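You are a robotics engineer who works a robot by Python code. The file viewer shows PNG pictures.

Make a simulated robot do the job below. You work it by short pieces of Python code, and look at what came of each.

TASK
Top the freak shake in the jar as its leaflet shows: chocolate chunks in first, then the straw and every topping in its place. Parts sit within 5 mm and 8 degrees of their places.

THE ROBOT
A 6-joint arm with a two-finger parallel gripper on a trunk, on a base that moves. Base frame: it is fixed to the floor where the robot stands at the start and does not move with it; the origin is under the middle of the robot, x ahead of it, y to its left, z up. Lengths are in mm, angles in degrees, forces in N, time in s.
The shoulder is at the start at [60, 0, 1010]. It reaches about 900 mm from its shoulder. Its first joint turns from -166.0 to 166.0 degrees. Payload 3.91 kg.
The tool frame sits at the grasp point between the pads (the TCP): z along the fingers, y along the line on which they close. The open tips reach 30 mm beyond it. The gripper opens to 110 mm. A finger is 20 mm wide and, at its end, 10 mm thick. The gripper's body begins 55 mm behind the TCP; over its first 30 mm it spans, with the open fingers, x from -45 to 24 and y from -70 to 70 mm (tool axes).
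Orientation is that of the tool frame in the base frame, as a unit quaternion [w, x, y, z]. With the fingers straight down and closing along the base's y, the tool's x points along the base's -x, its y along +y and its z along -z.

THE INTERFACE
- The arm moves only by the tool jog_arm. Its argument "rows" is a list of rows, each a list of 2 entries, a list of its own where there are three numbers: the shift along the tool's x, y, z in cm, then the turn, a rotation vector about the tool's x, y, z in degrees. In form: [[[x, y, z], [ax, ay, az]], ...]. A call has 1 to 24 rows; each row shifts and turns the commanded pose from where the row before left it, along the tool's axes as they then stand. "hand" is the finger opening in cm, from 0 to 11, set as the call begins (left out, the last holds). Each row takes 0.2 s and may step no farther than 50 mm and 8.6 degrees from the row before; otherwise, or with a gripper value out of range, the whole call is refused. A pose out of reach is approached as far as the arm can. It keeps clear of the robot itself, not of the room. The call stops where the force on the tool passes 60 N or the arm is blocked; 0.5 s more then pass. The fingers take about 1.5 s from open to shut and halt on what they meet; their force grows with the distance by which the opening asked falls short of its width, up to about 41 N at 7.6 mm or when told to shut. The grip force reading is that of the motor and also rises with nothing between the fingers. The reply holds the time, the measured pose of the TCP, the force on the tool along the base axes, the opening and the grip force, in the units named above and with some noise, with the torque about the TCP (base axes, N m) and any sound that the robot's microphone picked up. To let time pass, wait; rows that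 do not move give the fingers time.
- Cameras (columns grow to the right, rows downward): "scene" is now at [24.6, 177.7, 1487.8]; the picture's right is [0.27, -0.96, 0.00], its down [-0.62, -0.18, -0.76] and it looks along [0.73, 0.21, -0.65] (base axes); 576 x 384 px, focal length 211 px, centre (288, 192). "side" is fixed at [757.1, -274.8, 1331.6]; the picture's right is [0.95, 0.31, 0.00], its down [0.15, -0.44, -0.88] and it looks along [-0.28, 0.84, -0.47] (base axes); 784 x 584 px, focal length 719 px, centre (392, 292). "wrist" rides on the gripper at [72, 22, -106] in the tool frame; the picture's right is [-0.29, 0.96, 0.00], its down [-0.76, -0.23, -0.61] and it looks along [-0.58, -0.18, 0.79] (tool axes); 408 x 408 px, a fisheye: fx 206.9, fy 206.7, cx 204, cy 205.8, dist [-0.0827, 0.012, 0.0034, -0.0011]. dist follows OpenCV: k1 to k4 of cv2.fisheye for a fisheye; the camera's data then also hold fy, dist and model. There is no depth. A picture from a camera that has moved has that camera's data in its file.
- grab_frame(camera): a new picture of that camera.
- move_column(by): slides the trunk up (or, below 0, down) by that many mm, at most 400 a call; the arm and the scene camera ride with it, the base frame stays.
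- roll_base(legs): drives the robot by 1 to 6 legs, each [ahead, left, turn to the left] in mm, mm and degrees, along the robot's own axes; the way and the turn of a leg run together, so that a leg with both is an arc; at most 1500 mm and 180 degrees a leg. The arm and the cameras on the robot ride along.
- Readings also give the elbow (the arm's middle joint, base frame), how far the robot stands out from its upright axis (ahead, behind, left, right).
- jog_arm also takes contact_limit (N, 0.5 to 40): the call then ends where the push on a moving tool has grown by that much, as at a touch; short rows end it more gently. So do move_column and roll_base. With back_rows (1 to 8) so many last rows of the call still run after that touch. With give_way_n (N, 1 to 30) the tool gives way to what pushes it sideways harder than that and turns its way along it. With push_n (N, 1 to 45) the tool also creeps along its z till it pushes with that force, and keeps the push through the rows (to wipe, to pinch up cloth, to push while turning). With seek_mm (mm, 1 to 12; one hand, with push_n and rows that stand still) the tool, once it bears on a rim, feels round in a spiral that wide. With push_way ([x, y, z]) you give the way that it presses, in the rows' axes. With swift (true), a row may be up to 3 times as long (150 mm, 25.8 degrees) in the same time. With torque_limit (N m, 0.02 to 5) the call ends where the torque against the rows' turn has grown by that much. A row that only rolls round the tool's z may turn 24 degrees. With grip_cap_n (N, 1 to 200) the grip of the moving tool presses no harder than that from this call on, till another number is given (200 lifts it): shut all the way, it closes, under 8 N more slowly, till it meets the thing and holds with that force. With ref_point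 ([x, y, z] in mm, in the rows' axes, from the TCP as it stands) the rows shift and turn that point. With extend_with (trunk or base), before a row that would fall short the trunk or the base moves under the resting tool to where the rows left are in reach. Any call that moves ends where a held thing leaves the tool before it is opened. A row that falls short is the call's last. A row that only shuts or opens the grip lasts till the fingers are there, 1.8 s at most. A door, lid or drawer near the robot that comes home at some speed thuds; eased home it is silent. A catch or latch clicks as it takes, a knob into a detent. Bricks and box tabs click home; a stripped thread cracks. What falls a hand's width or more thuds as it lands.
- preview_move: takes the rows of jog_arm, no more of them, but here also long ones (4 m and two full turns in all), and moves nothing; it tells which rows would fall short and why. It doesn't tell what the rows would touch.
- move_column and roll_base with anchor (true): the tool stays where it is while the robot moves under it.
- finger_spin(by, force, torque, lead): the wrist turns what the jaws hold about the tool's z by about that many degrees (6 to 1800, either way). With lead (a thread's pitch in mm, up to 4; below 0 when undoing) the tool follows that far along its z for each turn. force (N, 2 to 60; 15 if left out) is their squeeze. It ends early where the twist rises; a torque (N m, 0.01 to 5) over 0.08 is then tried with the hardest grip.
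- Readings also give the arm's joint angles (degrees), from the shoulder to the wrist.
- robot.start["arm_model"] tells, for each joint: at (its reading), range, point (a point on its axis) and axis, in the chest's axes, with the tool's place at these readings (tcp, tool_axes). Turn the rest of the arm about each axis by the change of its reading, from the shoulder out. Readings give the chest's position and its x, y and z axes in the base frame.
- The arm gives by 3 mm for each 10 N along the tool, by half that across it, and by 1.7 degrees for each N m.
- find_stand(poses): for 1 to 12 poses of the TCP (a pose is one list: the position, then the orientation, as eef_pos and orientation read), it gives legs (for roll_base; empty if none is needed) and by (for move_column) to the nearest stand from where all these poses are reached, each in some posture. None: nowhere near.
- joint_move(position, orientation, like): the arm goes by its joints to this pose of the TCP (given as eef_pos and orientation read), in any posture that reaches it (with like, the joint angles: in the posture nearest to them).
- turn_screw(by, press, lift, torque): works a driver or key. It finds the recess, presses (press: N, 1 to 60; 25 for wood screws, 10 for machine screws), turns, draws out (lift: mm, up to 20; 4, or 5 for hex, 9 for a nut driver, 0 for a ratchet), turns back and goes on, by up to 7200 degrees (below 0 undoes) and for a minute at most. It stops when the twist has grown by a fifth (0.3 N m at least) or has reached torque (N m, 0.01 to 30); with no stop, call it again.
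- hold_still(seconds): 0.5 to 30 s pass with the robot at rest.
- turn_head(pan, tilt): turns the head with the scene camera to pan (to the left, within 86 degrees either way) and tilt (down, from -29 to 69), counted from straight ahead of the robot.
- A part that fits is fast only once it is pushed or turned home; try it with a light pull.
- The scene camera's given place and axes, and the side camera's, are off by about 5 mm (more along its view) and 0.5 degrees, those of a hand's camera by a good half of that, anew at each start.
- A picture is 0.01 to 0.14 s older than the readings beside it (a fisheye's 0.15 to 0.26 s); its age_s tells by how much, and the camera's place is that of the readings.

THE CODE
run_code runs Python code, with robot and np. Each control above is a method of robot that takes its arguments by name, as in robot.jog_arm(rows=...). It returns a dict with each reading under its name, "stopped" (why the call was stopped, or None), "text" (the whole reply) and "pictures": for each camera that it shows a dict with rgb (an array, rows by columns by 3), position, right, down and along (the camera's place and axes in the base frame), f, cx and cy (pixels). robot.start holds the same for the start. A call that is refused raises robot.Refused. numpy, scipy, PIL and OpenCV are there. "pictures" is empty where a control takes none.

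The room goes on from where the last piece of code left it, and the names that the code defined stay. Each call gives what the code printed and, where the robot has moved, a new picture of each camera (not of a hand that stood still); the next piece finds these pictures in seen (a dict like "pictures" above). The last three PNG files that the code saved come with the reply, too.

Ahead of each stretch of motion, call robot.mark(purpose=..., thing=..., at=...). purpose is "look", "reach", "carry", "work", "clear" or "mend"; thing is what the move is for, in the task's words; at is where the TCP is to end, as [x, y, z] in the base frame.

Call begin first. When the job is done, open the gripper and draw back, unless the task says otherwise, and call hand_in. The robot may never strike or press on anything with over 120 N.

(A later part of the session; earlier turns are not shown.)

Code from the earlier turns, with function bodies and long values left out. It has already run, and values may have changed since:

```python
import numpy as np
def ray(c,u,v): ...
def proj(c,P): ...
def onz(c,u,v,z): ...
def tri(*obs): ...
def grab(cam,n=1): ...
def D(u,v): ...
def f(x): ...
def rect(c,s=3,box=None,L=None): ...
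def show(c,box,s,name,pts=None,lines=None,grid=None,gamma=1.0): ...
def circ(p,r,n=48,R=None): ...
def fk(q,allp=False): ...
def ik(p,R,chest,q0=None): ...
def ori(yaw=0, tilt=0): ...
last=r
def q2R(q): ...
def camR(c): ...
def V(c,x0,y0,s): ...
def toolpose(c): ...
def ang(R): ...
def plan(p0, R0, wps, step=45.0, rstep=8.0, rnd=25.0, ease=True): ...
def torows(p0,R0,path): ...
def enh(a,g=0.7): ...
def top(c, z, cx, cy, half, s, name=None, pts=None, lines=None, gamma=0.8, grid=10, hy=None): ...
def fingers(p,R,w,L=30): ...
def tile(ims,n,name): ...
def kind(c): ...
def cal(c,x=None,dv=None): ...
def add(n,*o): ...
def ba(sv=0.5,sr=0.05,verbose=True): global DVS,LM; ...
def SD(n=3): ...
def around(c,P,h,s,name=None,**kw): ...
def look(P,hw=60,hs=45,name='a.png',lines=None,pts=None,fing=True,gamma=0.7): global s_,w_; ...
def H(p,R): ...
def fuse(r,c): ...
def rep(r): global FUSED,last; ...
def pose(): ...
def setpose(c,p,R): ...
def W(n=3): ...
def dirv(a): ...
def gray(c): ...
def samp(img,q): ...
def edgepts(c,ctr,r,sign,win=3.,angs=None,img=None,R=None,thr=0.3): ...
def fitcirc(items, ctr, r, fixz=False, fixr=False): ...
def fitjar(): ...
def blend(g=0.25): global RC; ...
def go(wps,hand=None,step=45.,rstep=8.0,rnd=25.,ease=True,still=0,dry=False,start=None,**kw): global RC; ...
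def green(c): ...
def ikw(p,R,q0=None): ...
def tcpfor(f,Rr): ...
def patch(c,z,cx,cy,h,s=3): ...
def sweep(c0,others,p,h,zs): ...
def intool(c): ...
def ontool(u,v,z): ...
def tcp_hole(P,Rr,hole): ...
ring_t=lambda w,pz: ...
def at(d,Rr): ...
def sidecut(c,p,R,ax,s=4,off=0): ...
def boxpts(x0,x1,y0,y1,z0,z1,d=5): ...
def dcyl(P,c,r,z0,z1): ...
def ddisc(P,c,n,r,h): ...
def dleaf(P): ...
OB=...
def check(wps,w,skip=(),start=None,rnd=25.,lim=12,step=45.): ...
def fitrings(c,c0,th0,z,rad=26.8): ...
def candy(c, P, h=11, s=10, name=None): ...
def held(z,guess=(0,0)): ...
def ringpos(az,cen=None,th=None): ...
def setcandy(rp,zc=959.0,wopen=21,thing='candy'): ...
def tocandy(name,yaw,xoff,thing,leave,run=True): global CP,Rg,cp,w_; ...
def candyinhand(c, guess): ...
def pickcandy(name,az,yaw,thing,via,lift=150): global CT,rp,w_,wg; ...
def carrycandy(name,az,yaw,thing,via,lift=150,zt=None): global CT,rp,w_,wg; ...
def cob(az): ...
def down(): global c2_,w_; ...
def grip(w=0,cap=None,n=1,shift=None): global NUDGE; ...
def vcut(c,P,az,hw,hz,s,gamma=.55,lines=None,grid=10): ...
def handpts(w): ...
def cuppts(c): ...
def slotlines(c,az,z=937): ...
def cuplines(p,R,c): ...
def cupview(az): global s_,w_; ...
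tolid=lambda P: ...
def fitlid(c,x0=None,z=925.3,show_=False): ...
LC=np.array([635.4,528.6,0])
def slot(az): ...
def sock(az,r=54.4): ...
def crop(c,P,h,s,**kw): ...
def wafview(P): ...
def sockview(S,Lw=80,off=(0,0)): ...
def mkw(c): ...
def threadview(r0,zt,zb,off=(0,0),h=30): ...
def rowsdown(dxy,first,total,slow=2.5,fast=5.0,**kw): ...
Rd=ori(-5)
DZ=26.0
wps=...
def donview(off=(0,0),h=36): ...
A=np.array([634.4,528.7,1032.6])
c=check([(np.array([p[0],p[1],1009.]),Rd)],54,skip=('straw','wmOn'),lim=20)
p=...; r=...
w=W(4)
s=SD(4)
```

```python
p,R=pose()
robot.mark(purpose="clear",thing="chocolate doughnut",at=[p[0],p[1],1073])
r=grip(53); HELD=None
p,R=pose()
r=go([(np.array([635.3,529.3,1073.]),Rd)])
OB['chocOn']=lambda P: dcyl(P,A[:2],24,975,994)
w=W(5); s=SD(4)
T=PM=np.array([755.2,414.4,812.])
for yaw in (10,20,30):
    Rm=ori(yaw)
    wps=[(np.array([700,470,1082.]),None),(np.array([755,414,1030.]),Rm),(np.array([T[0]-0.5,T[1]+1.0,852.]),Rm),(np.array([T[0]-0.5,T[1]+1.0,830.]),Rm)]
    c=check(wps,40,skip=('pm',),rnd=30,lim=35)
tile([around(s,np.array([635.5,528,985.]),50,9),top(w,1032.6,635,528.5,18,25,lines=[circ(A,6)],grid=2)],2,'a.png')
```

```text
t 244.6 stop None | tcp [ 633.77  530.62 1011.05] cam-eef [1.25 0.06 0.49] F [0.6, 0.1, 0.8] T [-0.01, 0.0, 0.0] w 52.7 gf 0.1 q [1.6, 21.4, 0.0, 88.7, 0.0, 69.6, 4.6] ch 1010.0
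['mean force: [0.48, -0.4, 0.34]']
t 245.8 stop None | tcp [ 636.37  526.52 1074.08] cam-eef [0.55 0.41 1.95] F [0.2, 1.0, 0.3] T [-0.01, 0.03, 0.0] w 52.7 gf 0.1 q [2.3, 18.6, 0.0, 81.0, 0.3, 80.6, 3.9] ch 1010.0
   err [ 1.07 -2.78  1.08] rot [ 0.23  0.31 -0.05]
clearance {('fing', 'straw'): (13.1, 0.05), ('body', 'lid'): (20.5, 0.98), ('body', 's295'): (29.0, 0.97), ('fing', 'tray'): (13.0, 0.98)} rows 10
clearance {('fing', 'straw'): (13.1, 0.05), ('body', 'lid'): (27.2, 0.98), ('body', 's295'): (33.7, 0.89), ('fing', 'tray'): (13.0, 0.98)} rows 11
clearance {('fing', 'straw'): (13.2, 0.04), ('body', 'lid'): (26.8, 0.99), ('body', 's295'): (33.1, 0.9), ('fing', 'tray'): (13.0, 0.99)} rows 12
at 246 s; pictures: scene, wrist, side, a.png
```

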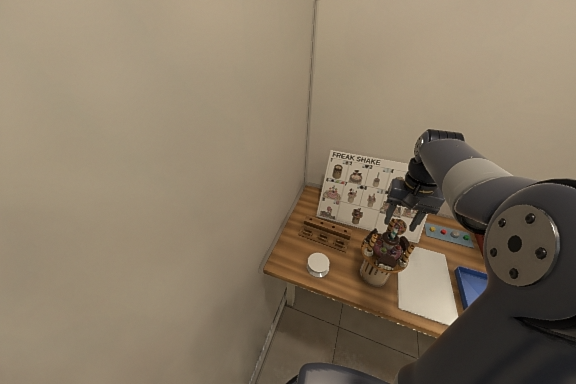

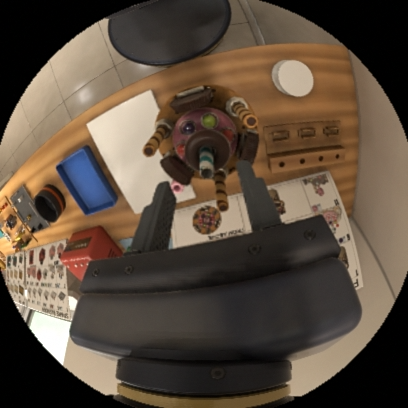

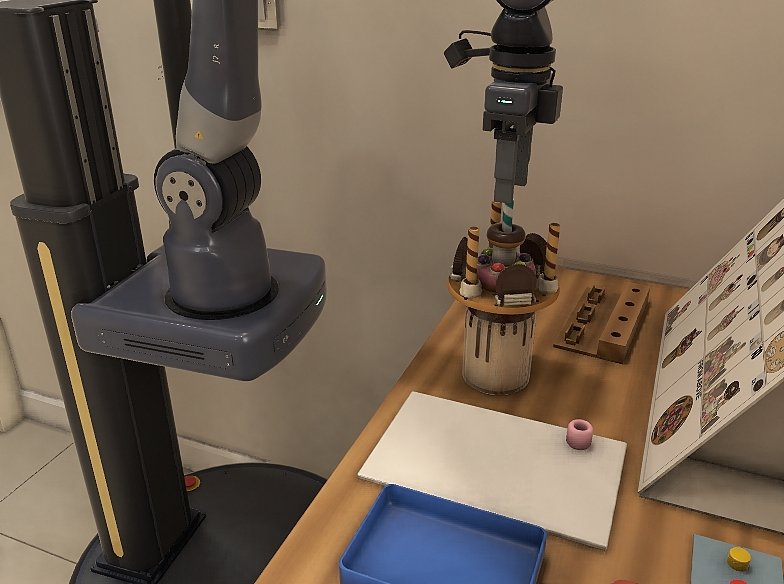

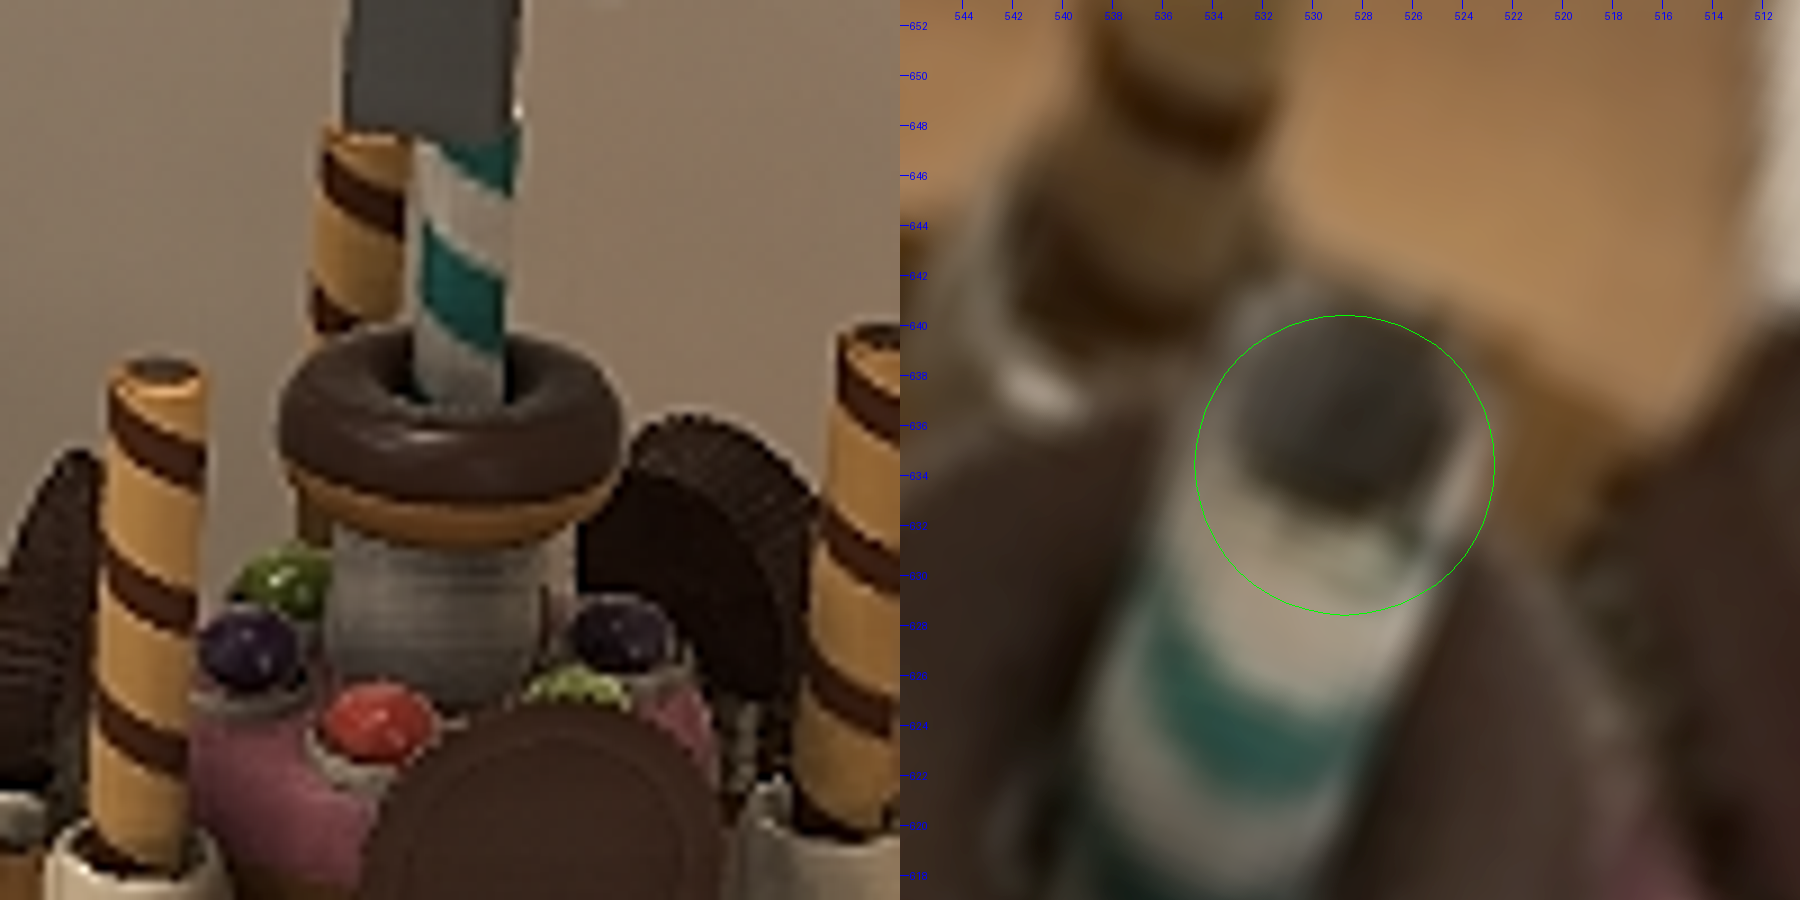

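```python
A=np.array([635.7,528.7,1032.6])
Rm=ori(18)
wps=[(np.array([700,470,1082.]),None),(np.array([756,413,1030.]),Rm),(np.array([T[0]-0.5,T[1]+1.0,853.]),Rm)]
c=check(wps,40,skip=('pm',),rnd=30,lim=35)
robot.mark(purpose="reach",thing="pink marshmallow",at=[T[0],T[1],829])
r=go(wps,hand=40,rnd=30)
w=W(5); s=SD(3)
tile([top(w,812,T[0],T[1],24,16,lines=[circ(T,14),circ(T,7.2)],grid=4,gamma=1),around(s,T,48,8)],2,'a.png')
```

```text
clearance {('fing', 'straw'): (13.1, 0.05), ('body', 'lid'): (27.7, 0.98), ('body', 's295'): (34.5, 0.97)} rows 10
t 248.5 stop None | tcp [755.67 416.81 852.27] cam-eef [-1.1  -0.65  0.22] F [0.3, -0.7, 0.2] T [-0.02, -0.01, 0.0] w 42.7 gf 0.1 q [13.6, 52.6, 0.0, 68.0, 0.3, 59.5, -30.7] ch 1011.6
   err [ 0.97  1.41 -0.73] rot [0.19 0.2  0.23]
at 249 s; pictures: scene, wrist, side, a.png
```

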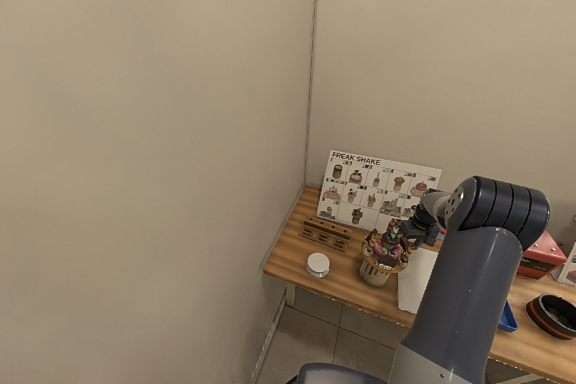

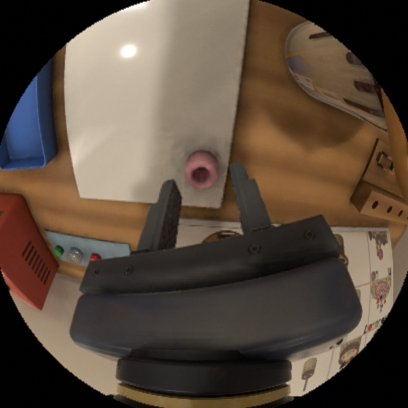

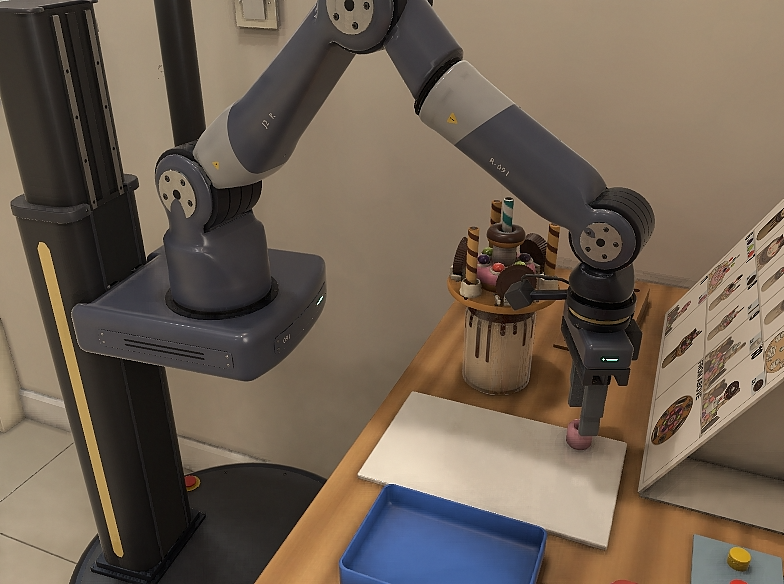

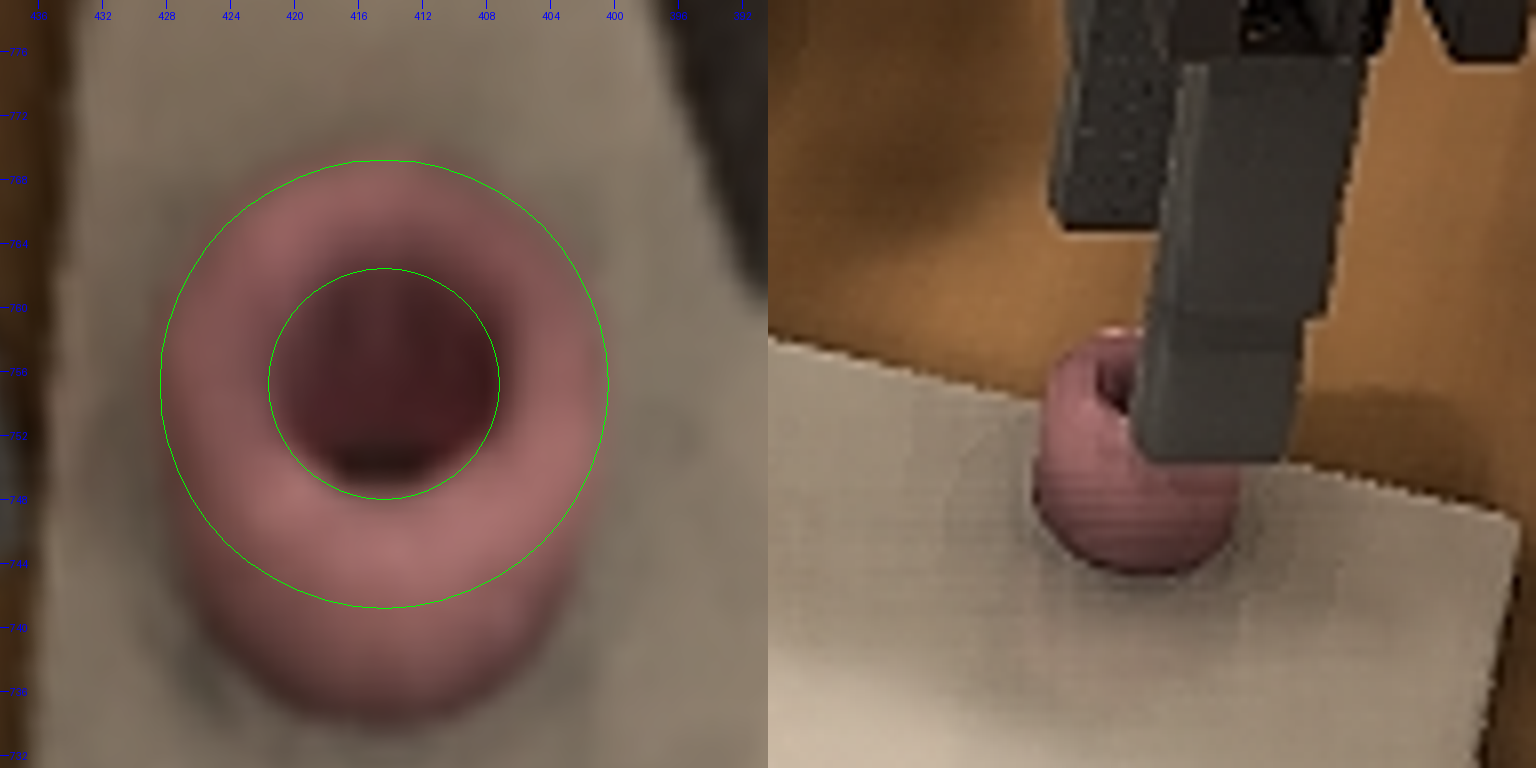

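```python
p,R=pose()
r=go([(np.array([p[0]+0.2,p[1]-1.8,843.]),Rm),(np.array([p[0]+0.2,p[1]-1.8,829.5]),Rm)],rnd=4)
p,R=pose(); rel=R.T@(np.array([756,414.2,812])-p); print(rel)
if abs(rel[1])<3 and abs(rel[0])<2.5:
    r=grip(0,cap=8)
w=W(5); s=SD(3)
p,R=pose()
Q=np.array([p[0],p[1],812])
L=list(fingers(p,R,last['grip_width']))+[circ(Q,14),circ(Q,7.2)]
i1,o1=crop(s,Q-[0,0,4],36,12,grid=10,lines=L); i2,o2=crop(w,Q-[0,0,4],36,12,grid=10,lines=L)
print(o1,o2); tile([i1,i2],2,'a.png')
```

```text
t 250.0 stop None | tcp [756.1  415.75 830.58] cam-eef [0.33 0.83 0.6 ] F [0.2, 0.0, -0.1] T [-0.03, 0.03, 0.01] w 42.4 gf 0.0 q [13.6, 54.7, 0.0, 68.5, 0.0, 56.7, -30.6] ch 1011.6
   err [0.23 0.74 1.08] rot [-0.09 -0.08  0.19]
[ 0.6  -1.4  18.58]
t 251.4 stop None | tcp [754.93 415.06 830.18] cam-eef [0.78 1.18 1.92] F [-0.7, -0.4, -0.1] T [-0.01, -0.01, 0.03] w 27.3 gf 11.3 q [13.7, 54.7, 0.0, 68.4, 0.0, 56.8, -30.7] ch 1011.6
['mean force: [0.21, -0.11, 0.31]']
(544, 393) (168, 150)
at 251 s; pictures: scene, wrist, side, a.png
```

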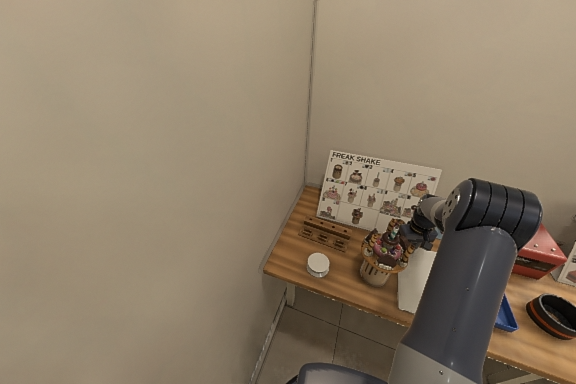

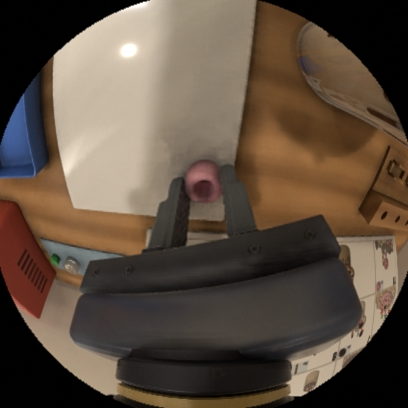

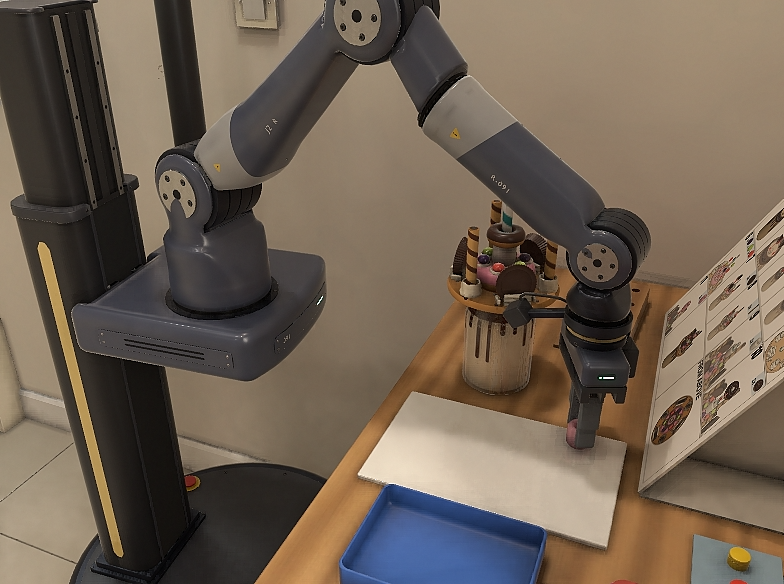

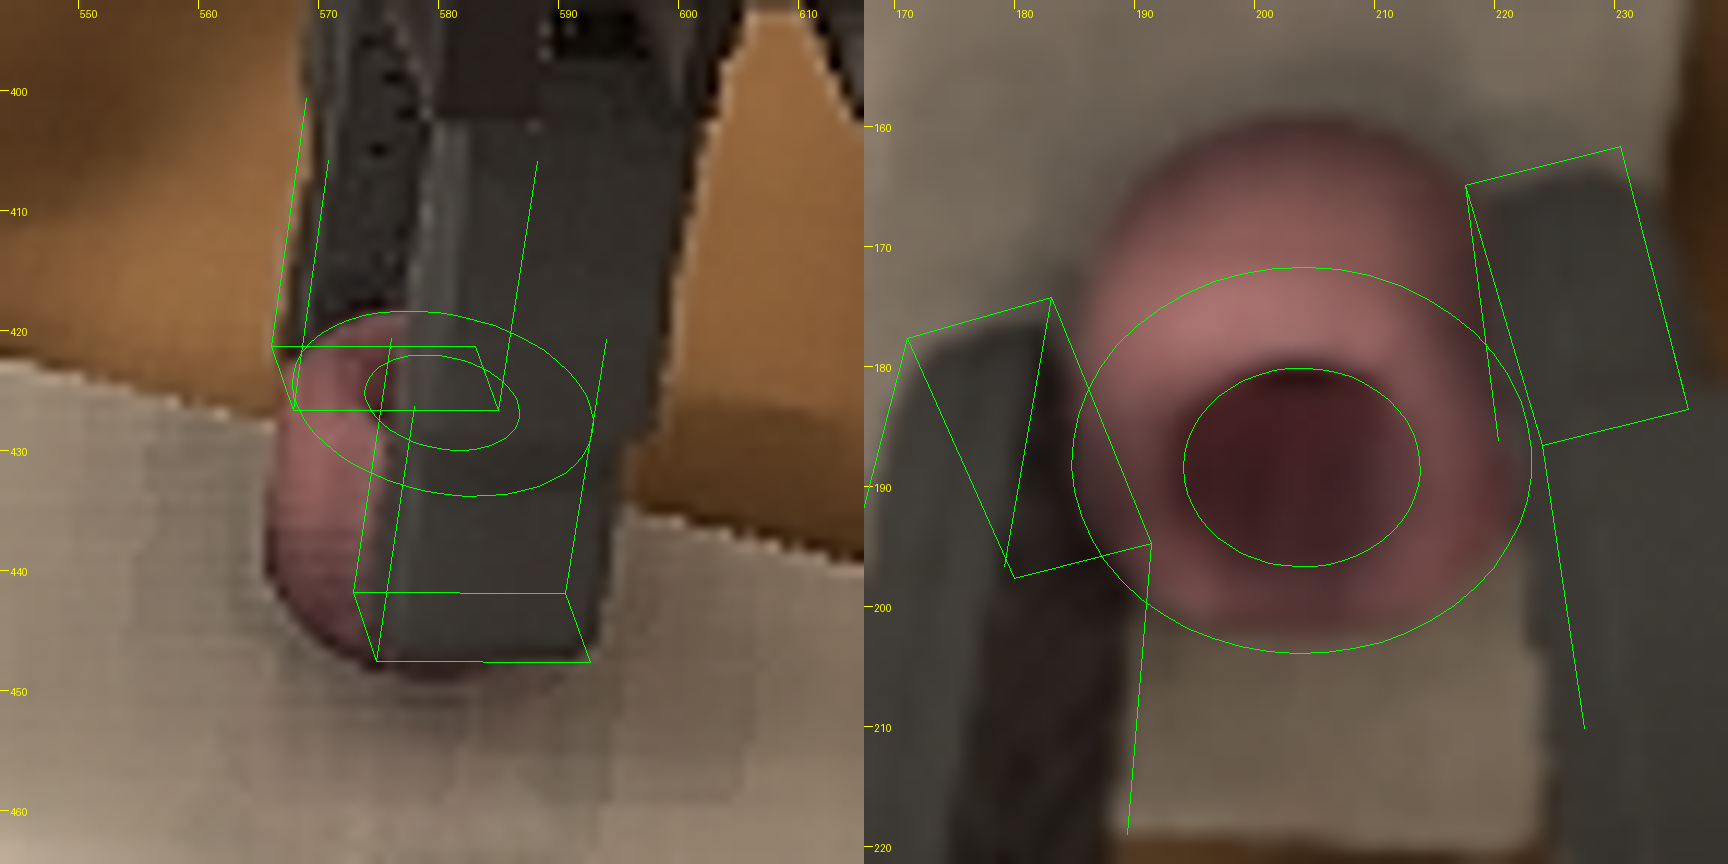

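```python
p,R=pose()
MZ=18.2
HELD=np.array([[14*np.cos(a),14*np.sin(a),z] for z in (MZ,MZ+12,MZ+25) for a in np.arange(12)*np.pi/6])
del OB['pm']
Rs=ori(8)
wps=[(np.array([p[0],p[1],1030.]),Rm),(np.array([700,468,1098.]),None),(np.array([A[0]+0.8,A[1]-0.2,1102.]),Rs),(np.array([A[0]+0.8,A[1]-0.2,1083.]),Rs)]
c=check(wps,28,rnd=14,lim=30)
if all(v[0]>10 or k[1] in('tray','straw') for k,v in c.items()):
    robot.mark(purpose="carry",thing="pink marshmallow",at=[A[0],A[1],1036])
    r=go(wps,rnd=14)
    w=W(6); s=SD(5); threadview(14,MZ,MZ+25,(0,-0.4))
```

```text
clearance {('body', 'lid'): (28.0, 0.06), ('fing', 'tray'): (4.1, 0.0), ('fing', 'straw'): (9.3, 0.98)} rows 11
t 254.1 stop None | tcp [ 636.53  529.5  1082.75] cam-eef [-0.25  0.    0.82] F [-0.3, -0.3, 0.3] T [-0.05, 0.02, 0.03] w 27.3 gf 11.0 q [1.7, 18.0, 0.0, 80.1, -0.1, 81.7, -8.3] ch 1009.5
   err [ 0.03  1.   -0.25] rot [-0.09 -0.23 -0.14]
(480, 165) (168, 135) bottom [ 636.76  529.04 1039.55] straw [ 635.7  528.7 1032.6]
at 254 s; pictures: scene, wrist, side, a.png
```

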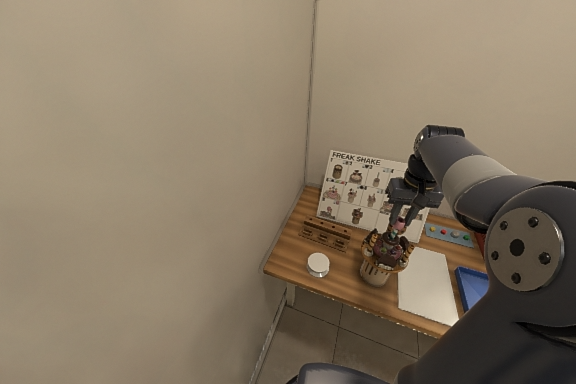

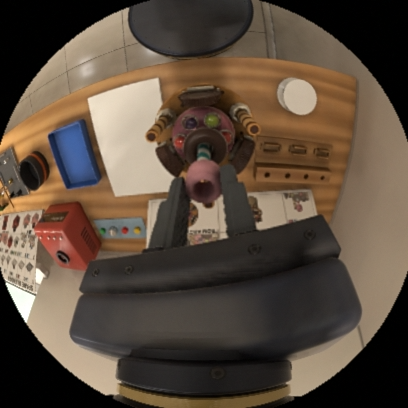

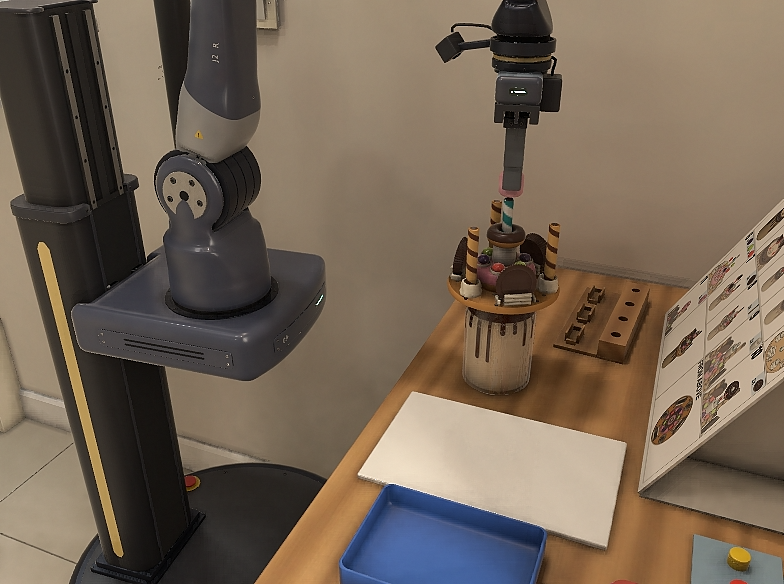

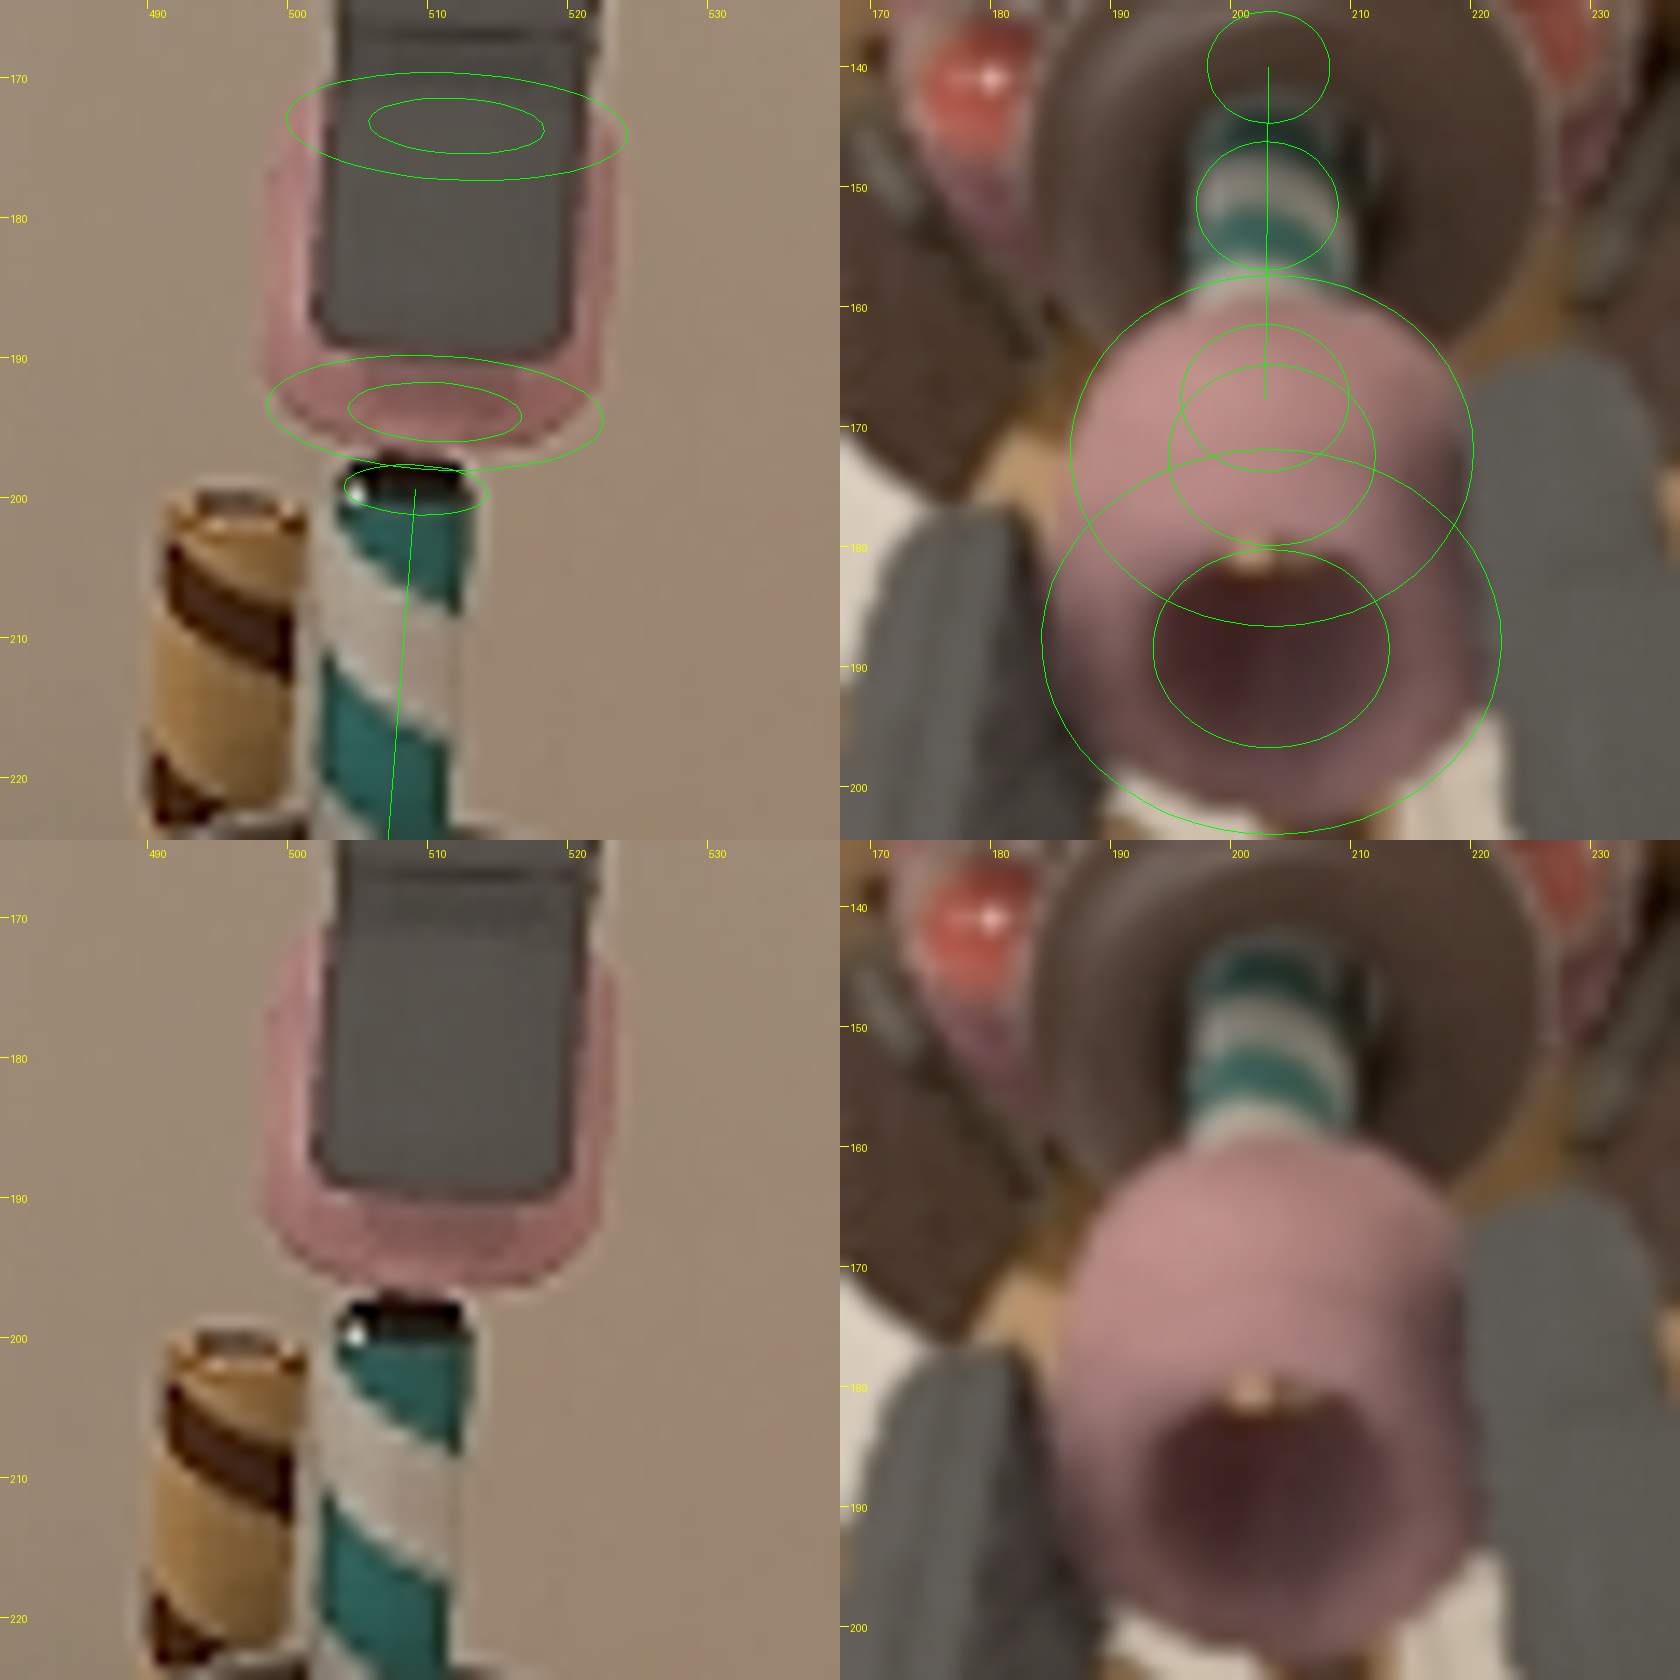

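```python
p,R=pose()
r=go([(p+[-1.6,0.1,-4.3],Rs)],step=5)
A=np.array([634.9,528.9,1032.6])
w=W(6); s=SD(5); threadview(14,MZ,MZ+25,(0,-0.4))
```

```text
t 254.9 stop None | tcp [ 634.91  528.6  1079.57] cam-eef [-0.3   0.99 -0.43] F [-0.3, -0.2, -0.4] T [-0.04, 0.0, 0.0] w 27.3 gf 10.7 q [1.7, 18.0, 0.0, 80.9, 0.0, 81.0, -8.4] ch 1009.5
   err [-0.01 -1.01  1.13] rot [-0.11 -0.25 -0.14]
(479, 165) (169, 138) bottom [ 635.15  528.11 1036.37] straw [ 634.9  528.9 1032.6]
at 255 s; pictures: scene, wrist, side, a.png
```

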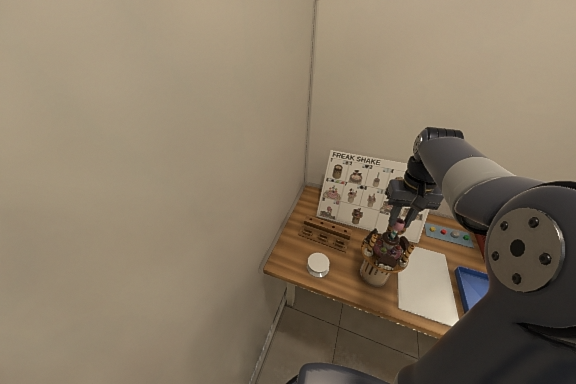

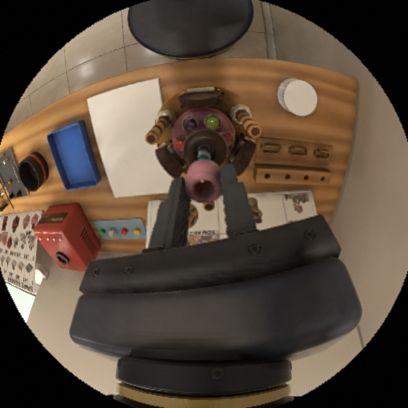

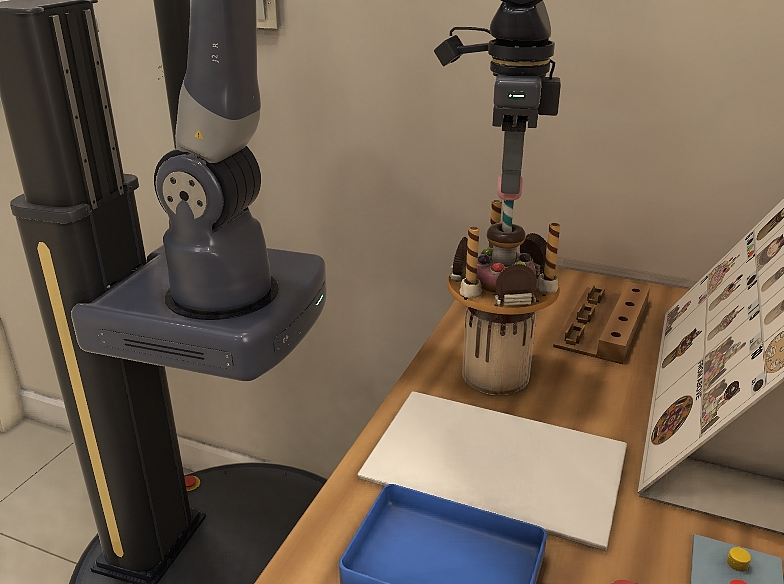

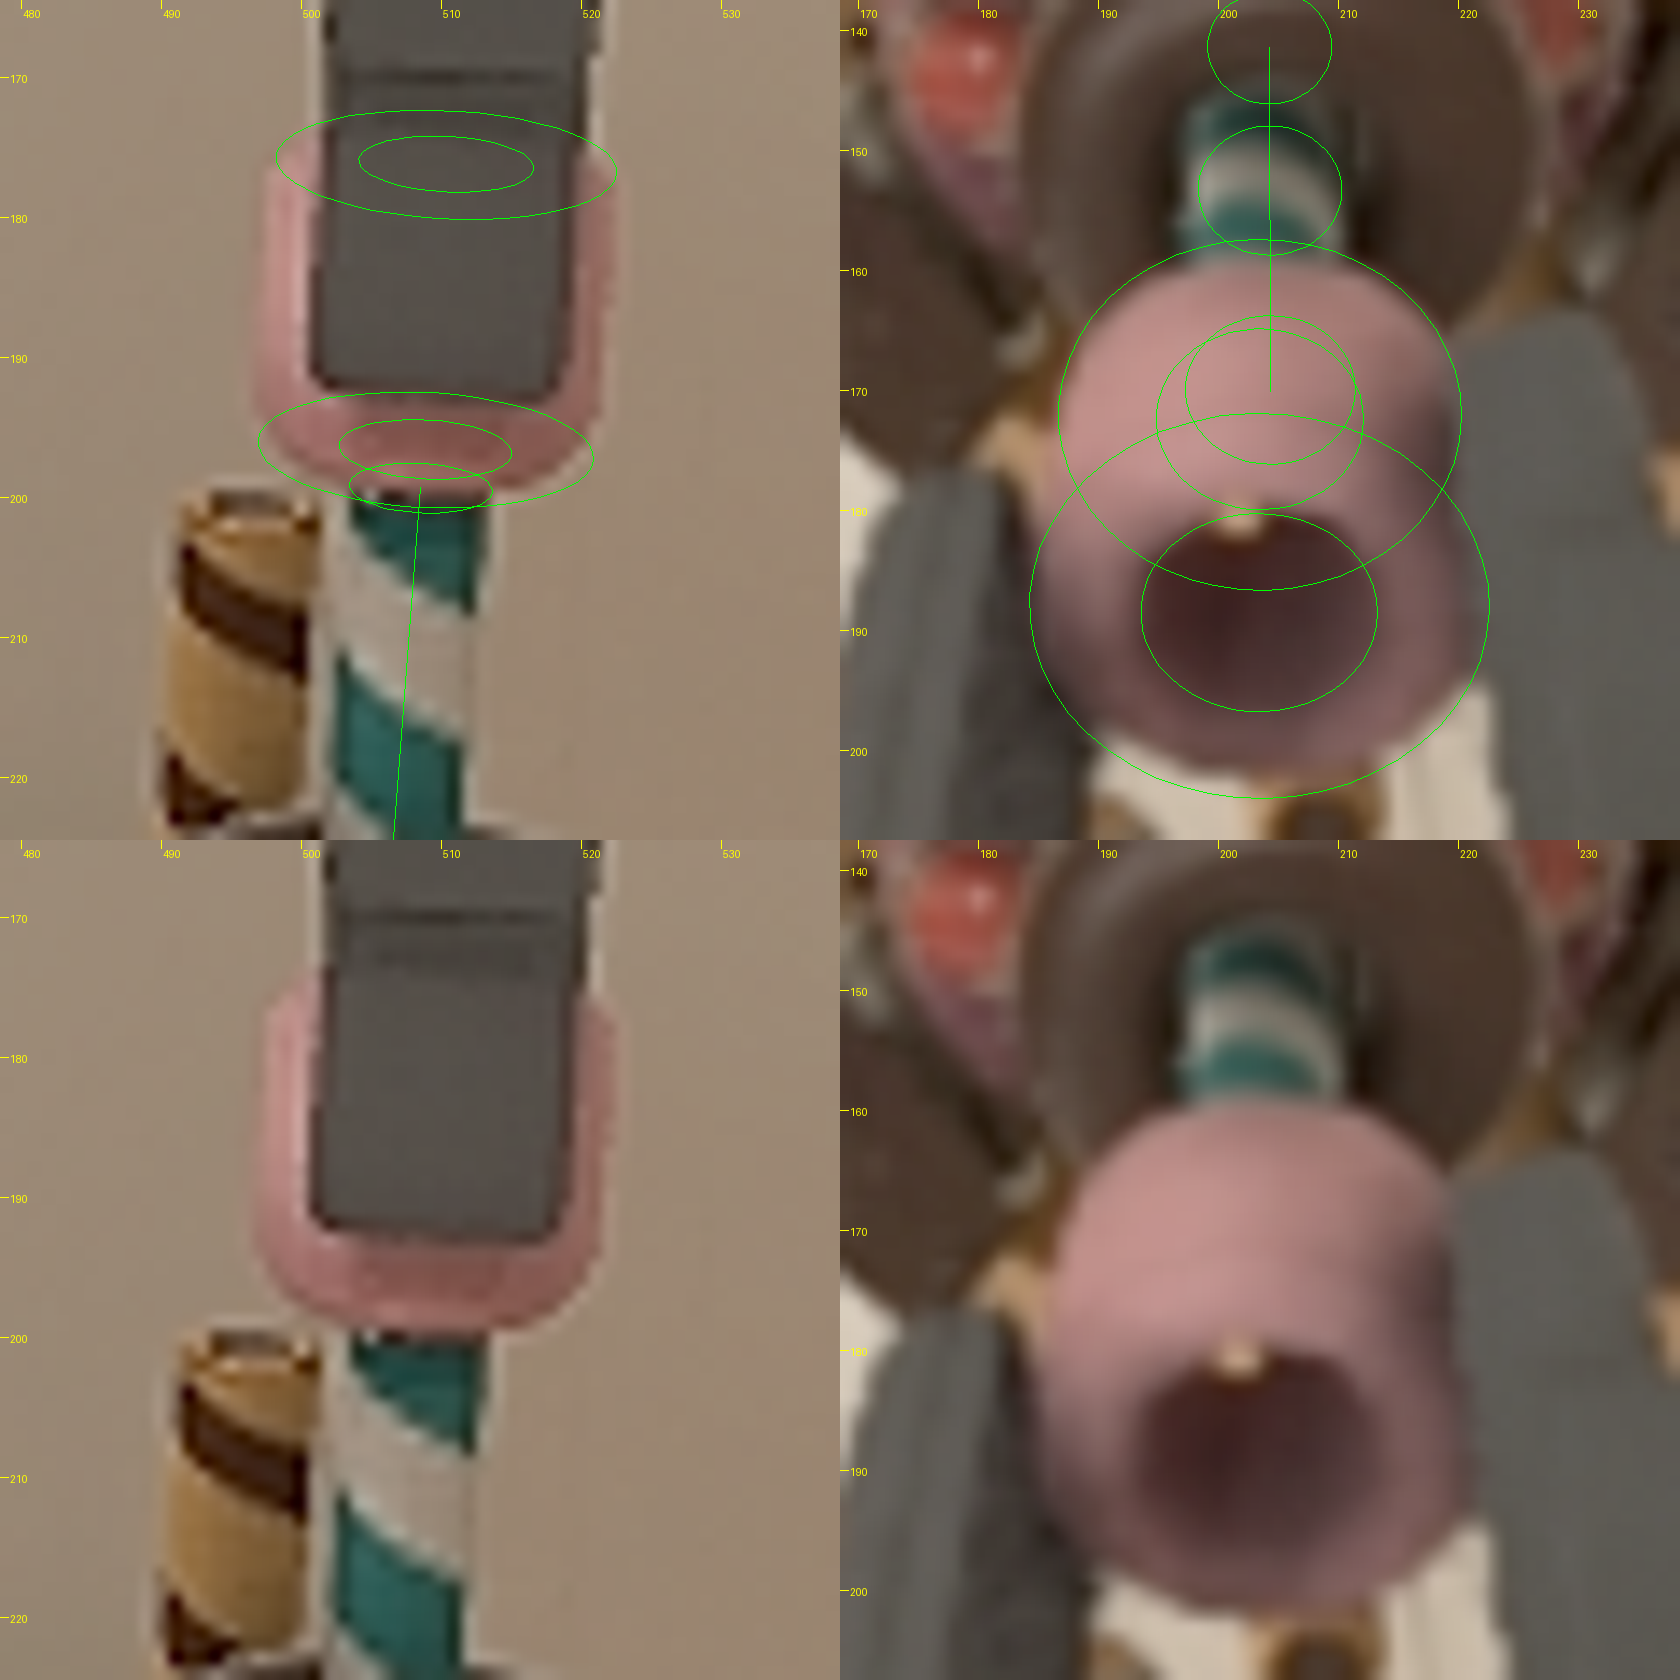

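```python
p,R=pose()
r=go([(p+[0,0,-12],Rs)],step=2.5,rnd=0,ease=False,contact_limit=2.0)
if r['stopped'] is None:
    p,R=pose()
    r=go([(np.array([p[0],p[1],1037.3]),Rs)],step=4.5,rnd=0,ease=False,contact_limit=2.5)
w=W(4); s=SD(4)
tile([around(s,np.array([635.5,528,995.]),45,9),around(w,np.array([635.5,528,1000.]),50,8)],2,'a.png')
```

```text
t 256.3 stop None | tcp [ 632.78  528.57 1066.75] cam-eef [0.92 0.25 0.5 ] F [0.0, -0.3, -0.5] T [-0.01, -0.02, 0.02] w 27.3 gf 10.7 q [1.8, 18.3, 0.0, 82.5, 0.0, 78.9, -8.5] ch 1009.5
   err [-2.14 -0.02 -0.82] rot [-0.06 -0.19 -0.07]
t 258.6 stop stopped in row 7: the force on the tool changed by as much as was asked; the commanded pose now lies on the row's line, as far along as the tool got | tcp [ 633.71  530.82 1038.75] cam-eef [ 0.35 -1.27 -0.16] F [-0.3, 0.5, 1.7] T [0.04, 0.01, -0.02] w 27.3 gf 11.1 q [1.7, 19.7, 0.0, 85.9, 0.0, 74.2, -8.4] ch 1009.5
["stopped in row 7: the force on the tool changed by as much as was asked; the commanded pose now lies on the row's line, as far along as the tool got"]
   err [0.93 2.25 1.45] rot [-0.06 -0.14 -0.09]
at 259 s; pictures: scene, wrist, side, a.png
```

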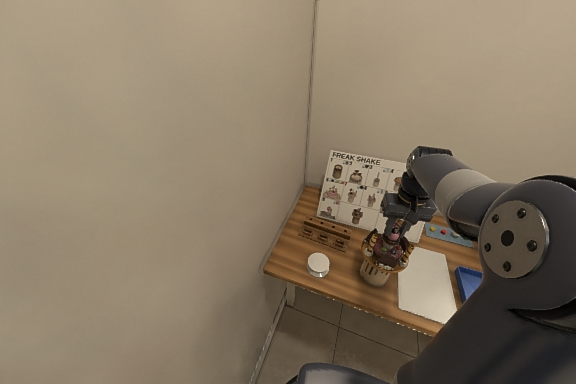

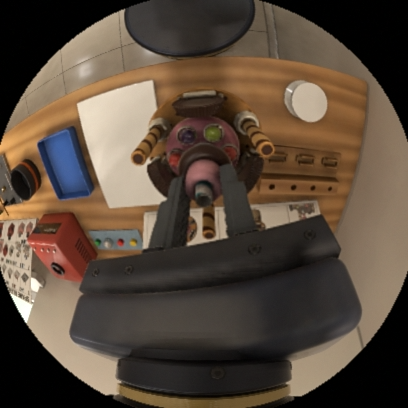

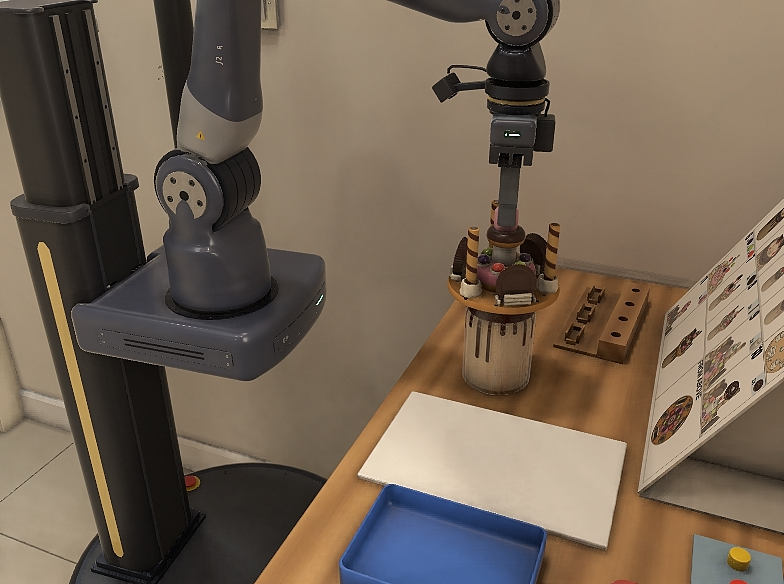

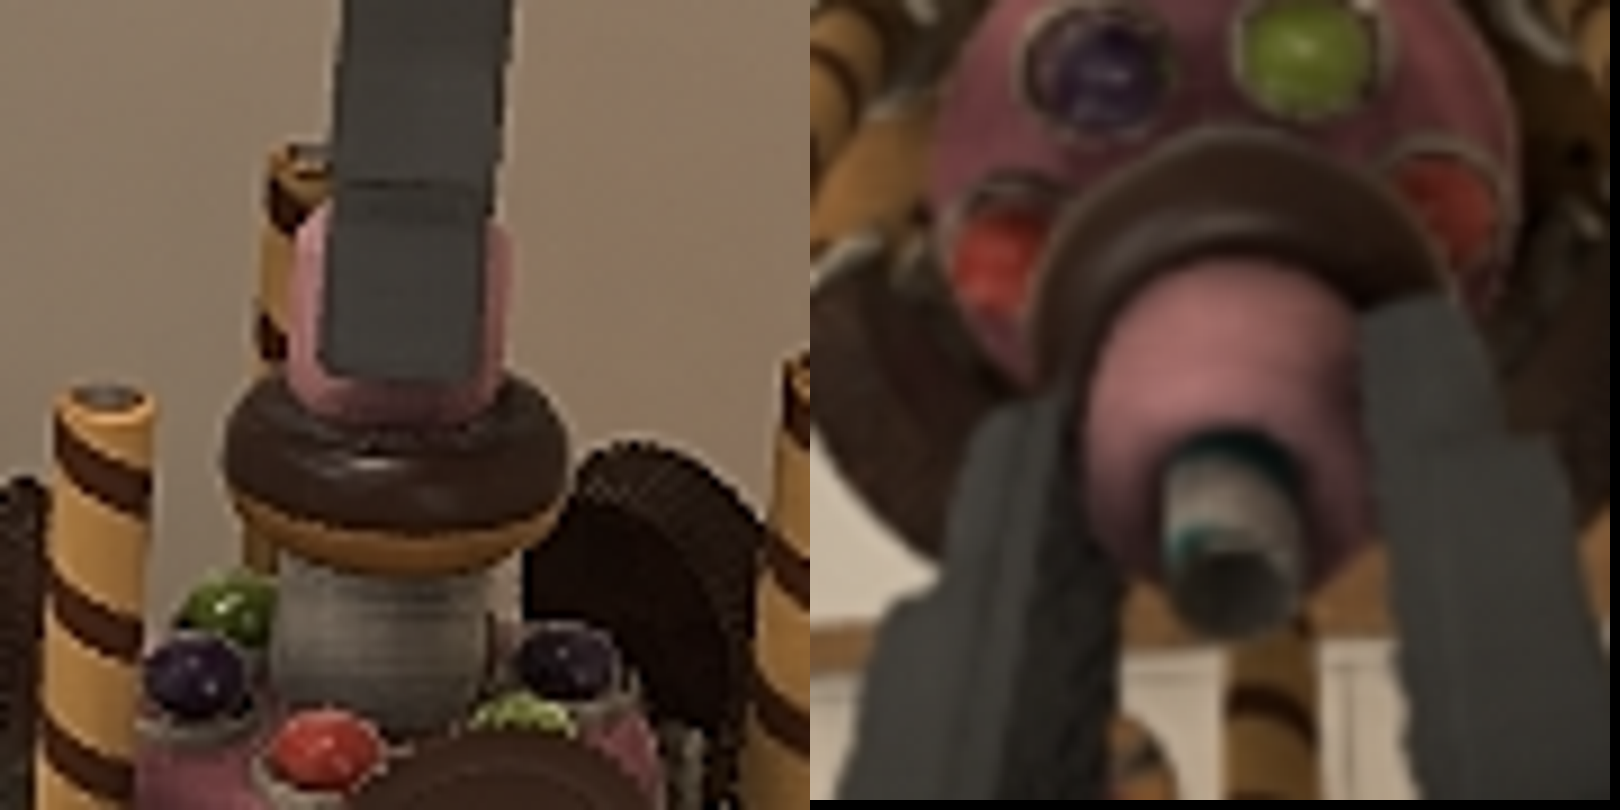

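```python
p,R=pose()
robot.mark(purpose="clear",thing="pink marshmallow",at=[712,516,1105])
r=grip(40); HELD=None
p,R=pose()
wps=[(np.array([634.5,529.5,1088.]),Rs),(np.array([712,516,1105.]),Rs)]
c=check(wps,40,rnd=12,lim=20)
r=go(wps,rnd=12)
w=W(8); s=SD(8)
around(s,np.array([635.5,528,945.]),100,7,name='a.png')
L=[circ(np.array([LC[0],LC[1],955.])+26.8*dirv(az),5) for az in (25,85,145,205,265,325)]
top(w,955,635.4,528.6,85,7,name='b.png',lines=L,gamma=0.7,grid=10)
```

```text
t 259.3 stop None | tcp [ 634.11  530.33 1038.73] cam-eef [ 0.35 -1.22 -0.22] F [-0.1, 0.4, -0.3] T [0.02, 0.01, -0.02] w 40.3 gf 0.1 q [1.8, 19.8, 0.0, 85.8, 0.0, 74.3, -8.4] ch 1009.5
['mean force: [-0.09, 0.25, 0.48]']
clearance {('fing', 'straw'): (10.9, 0.0), ('fing', 'w115'): (13.4, 0.0), ('fing', 'chocOn'): (19.0, 0.0)} rows 4
t 260.5 stop None | tcp [ 712.48  513.82 1104.43] cam-eef [-0.42  0.72  0.09] F [-0.7, 0.8, -0.4] T [0.02, 0.01, -0.02] w 40.3 gf 0.1 q [3.6, 29.6, 0.0, 60.6, 0.2, 90.0, -10.3] ch 1009.5
   err [ 0.48 -2.18 -0.57] rot [ 0.16  0.27 -0.1 ]
at 261 s; pictures: scene, wrist, side, a.png, b.png
```

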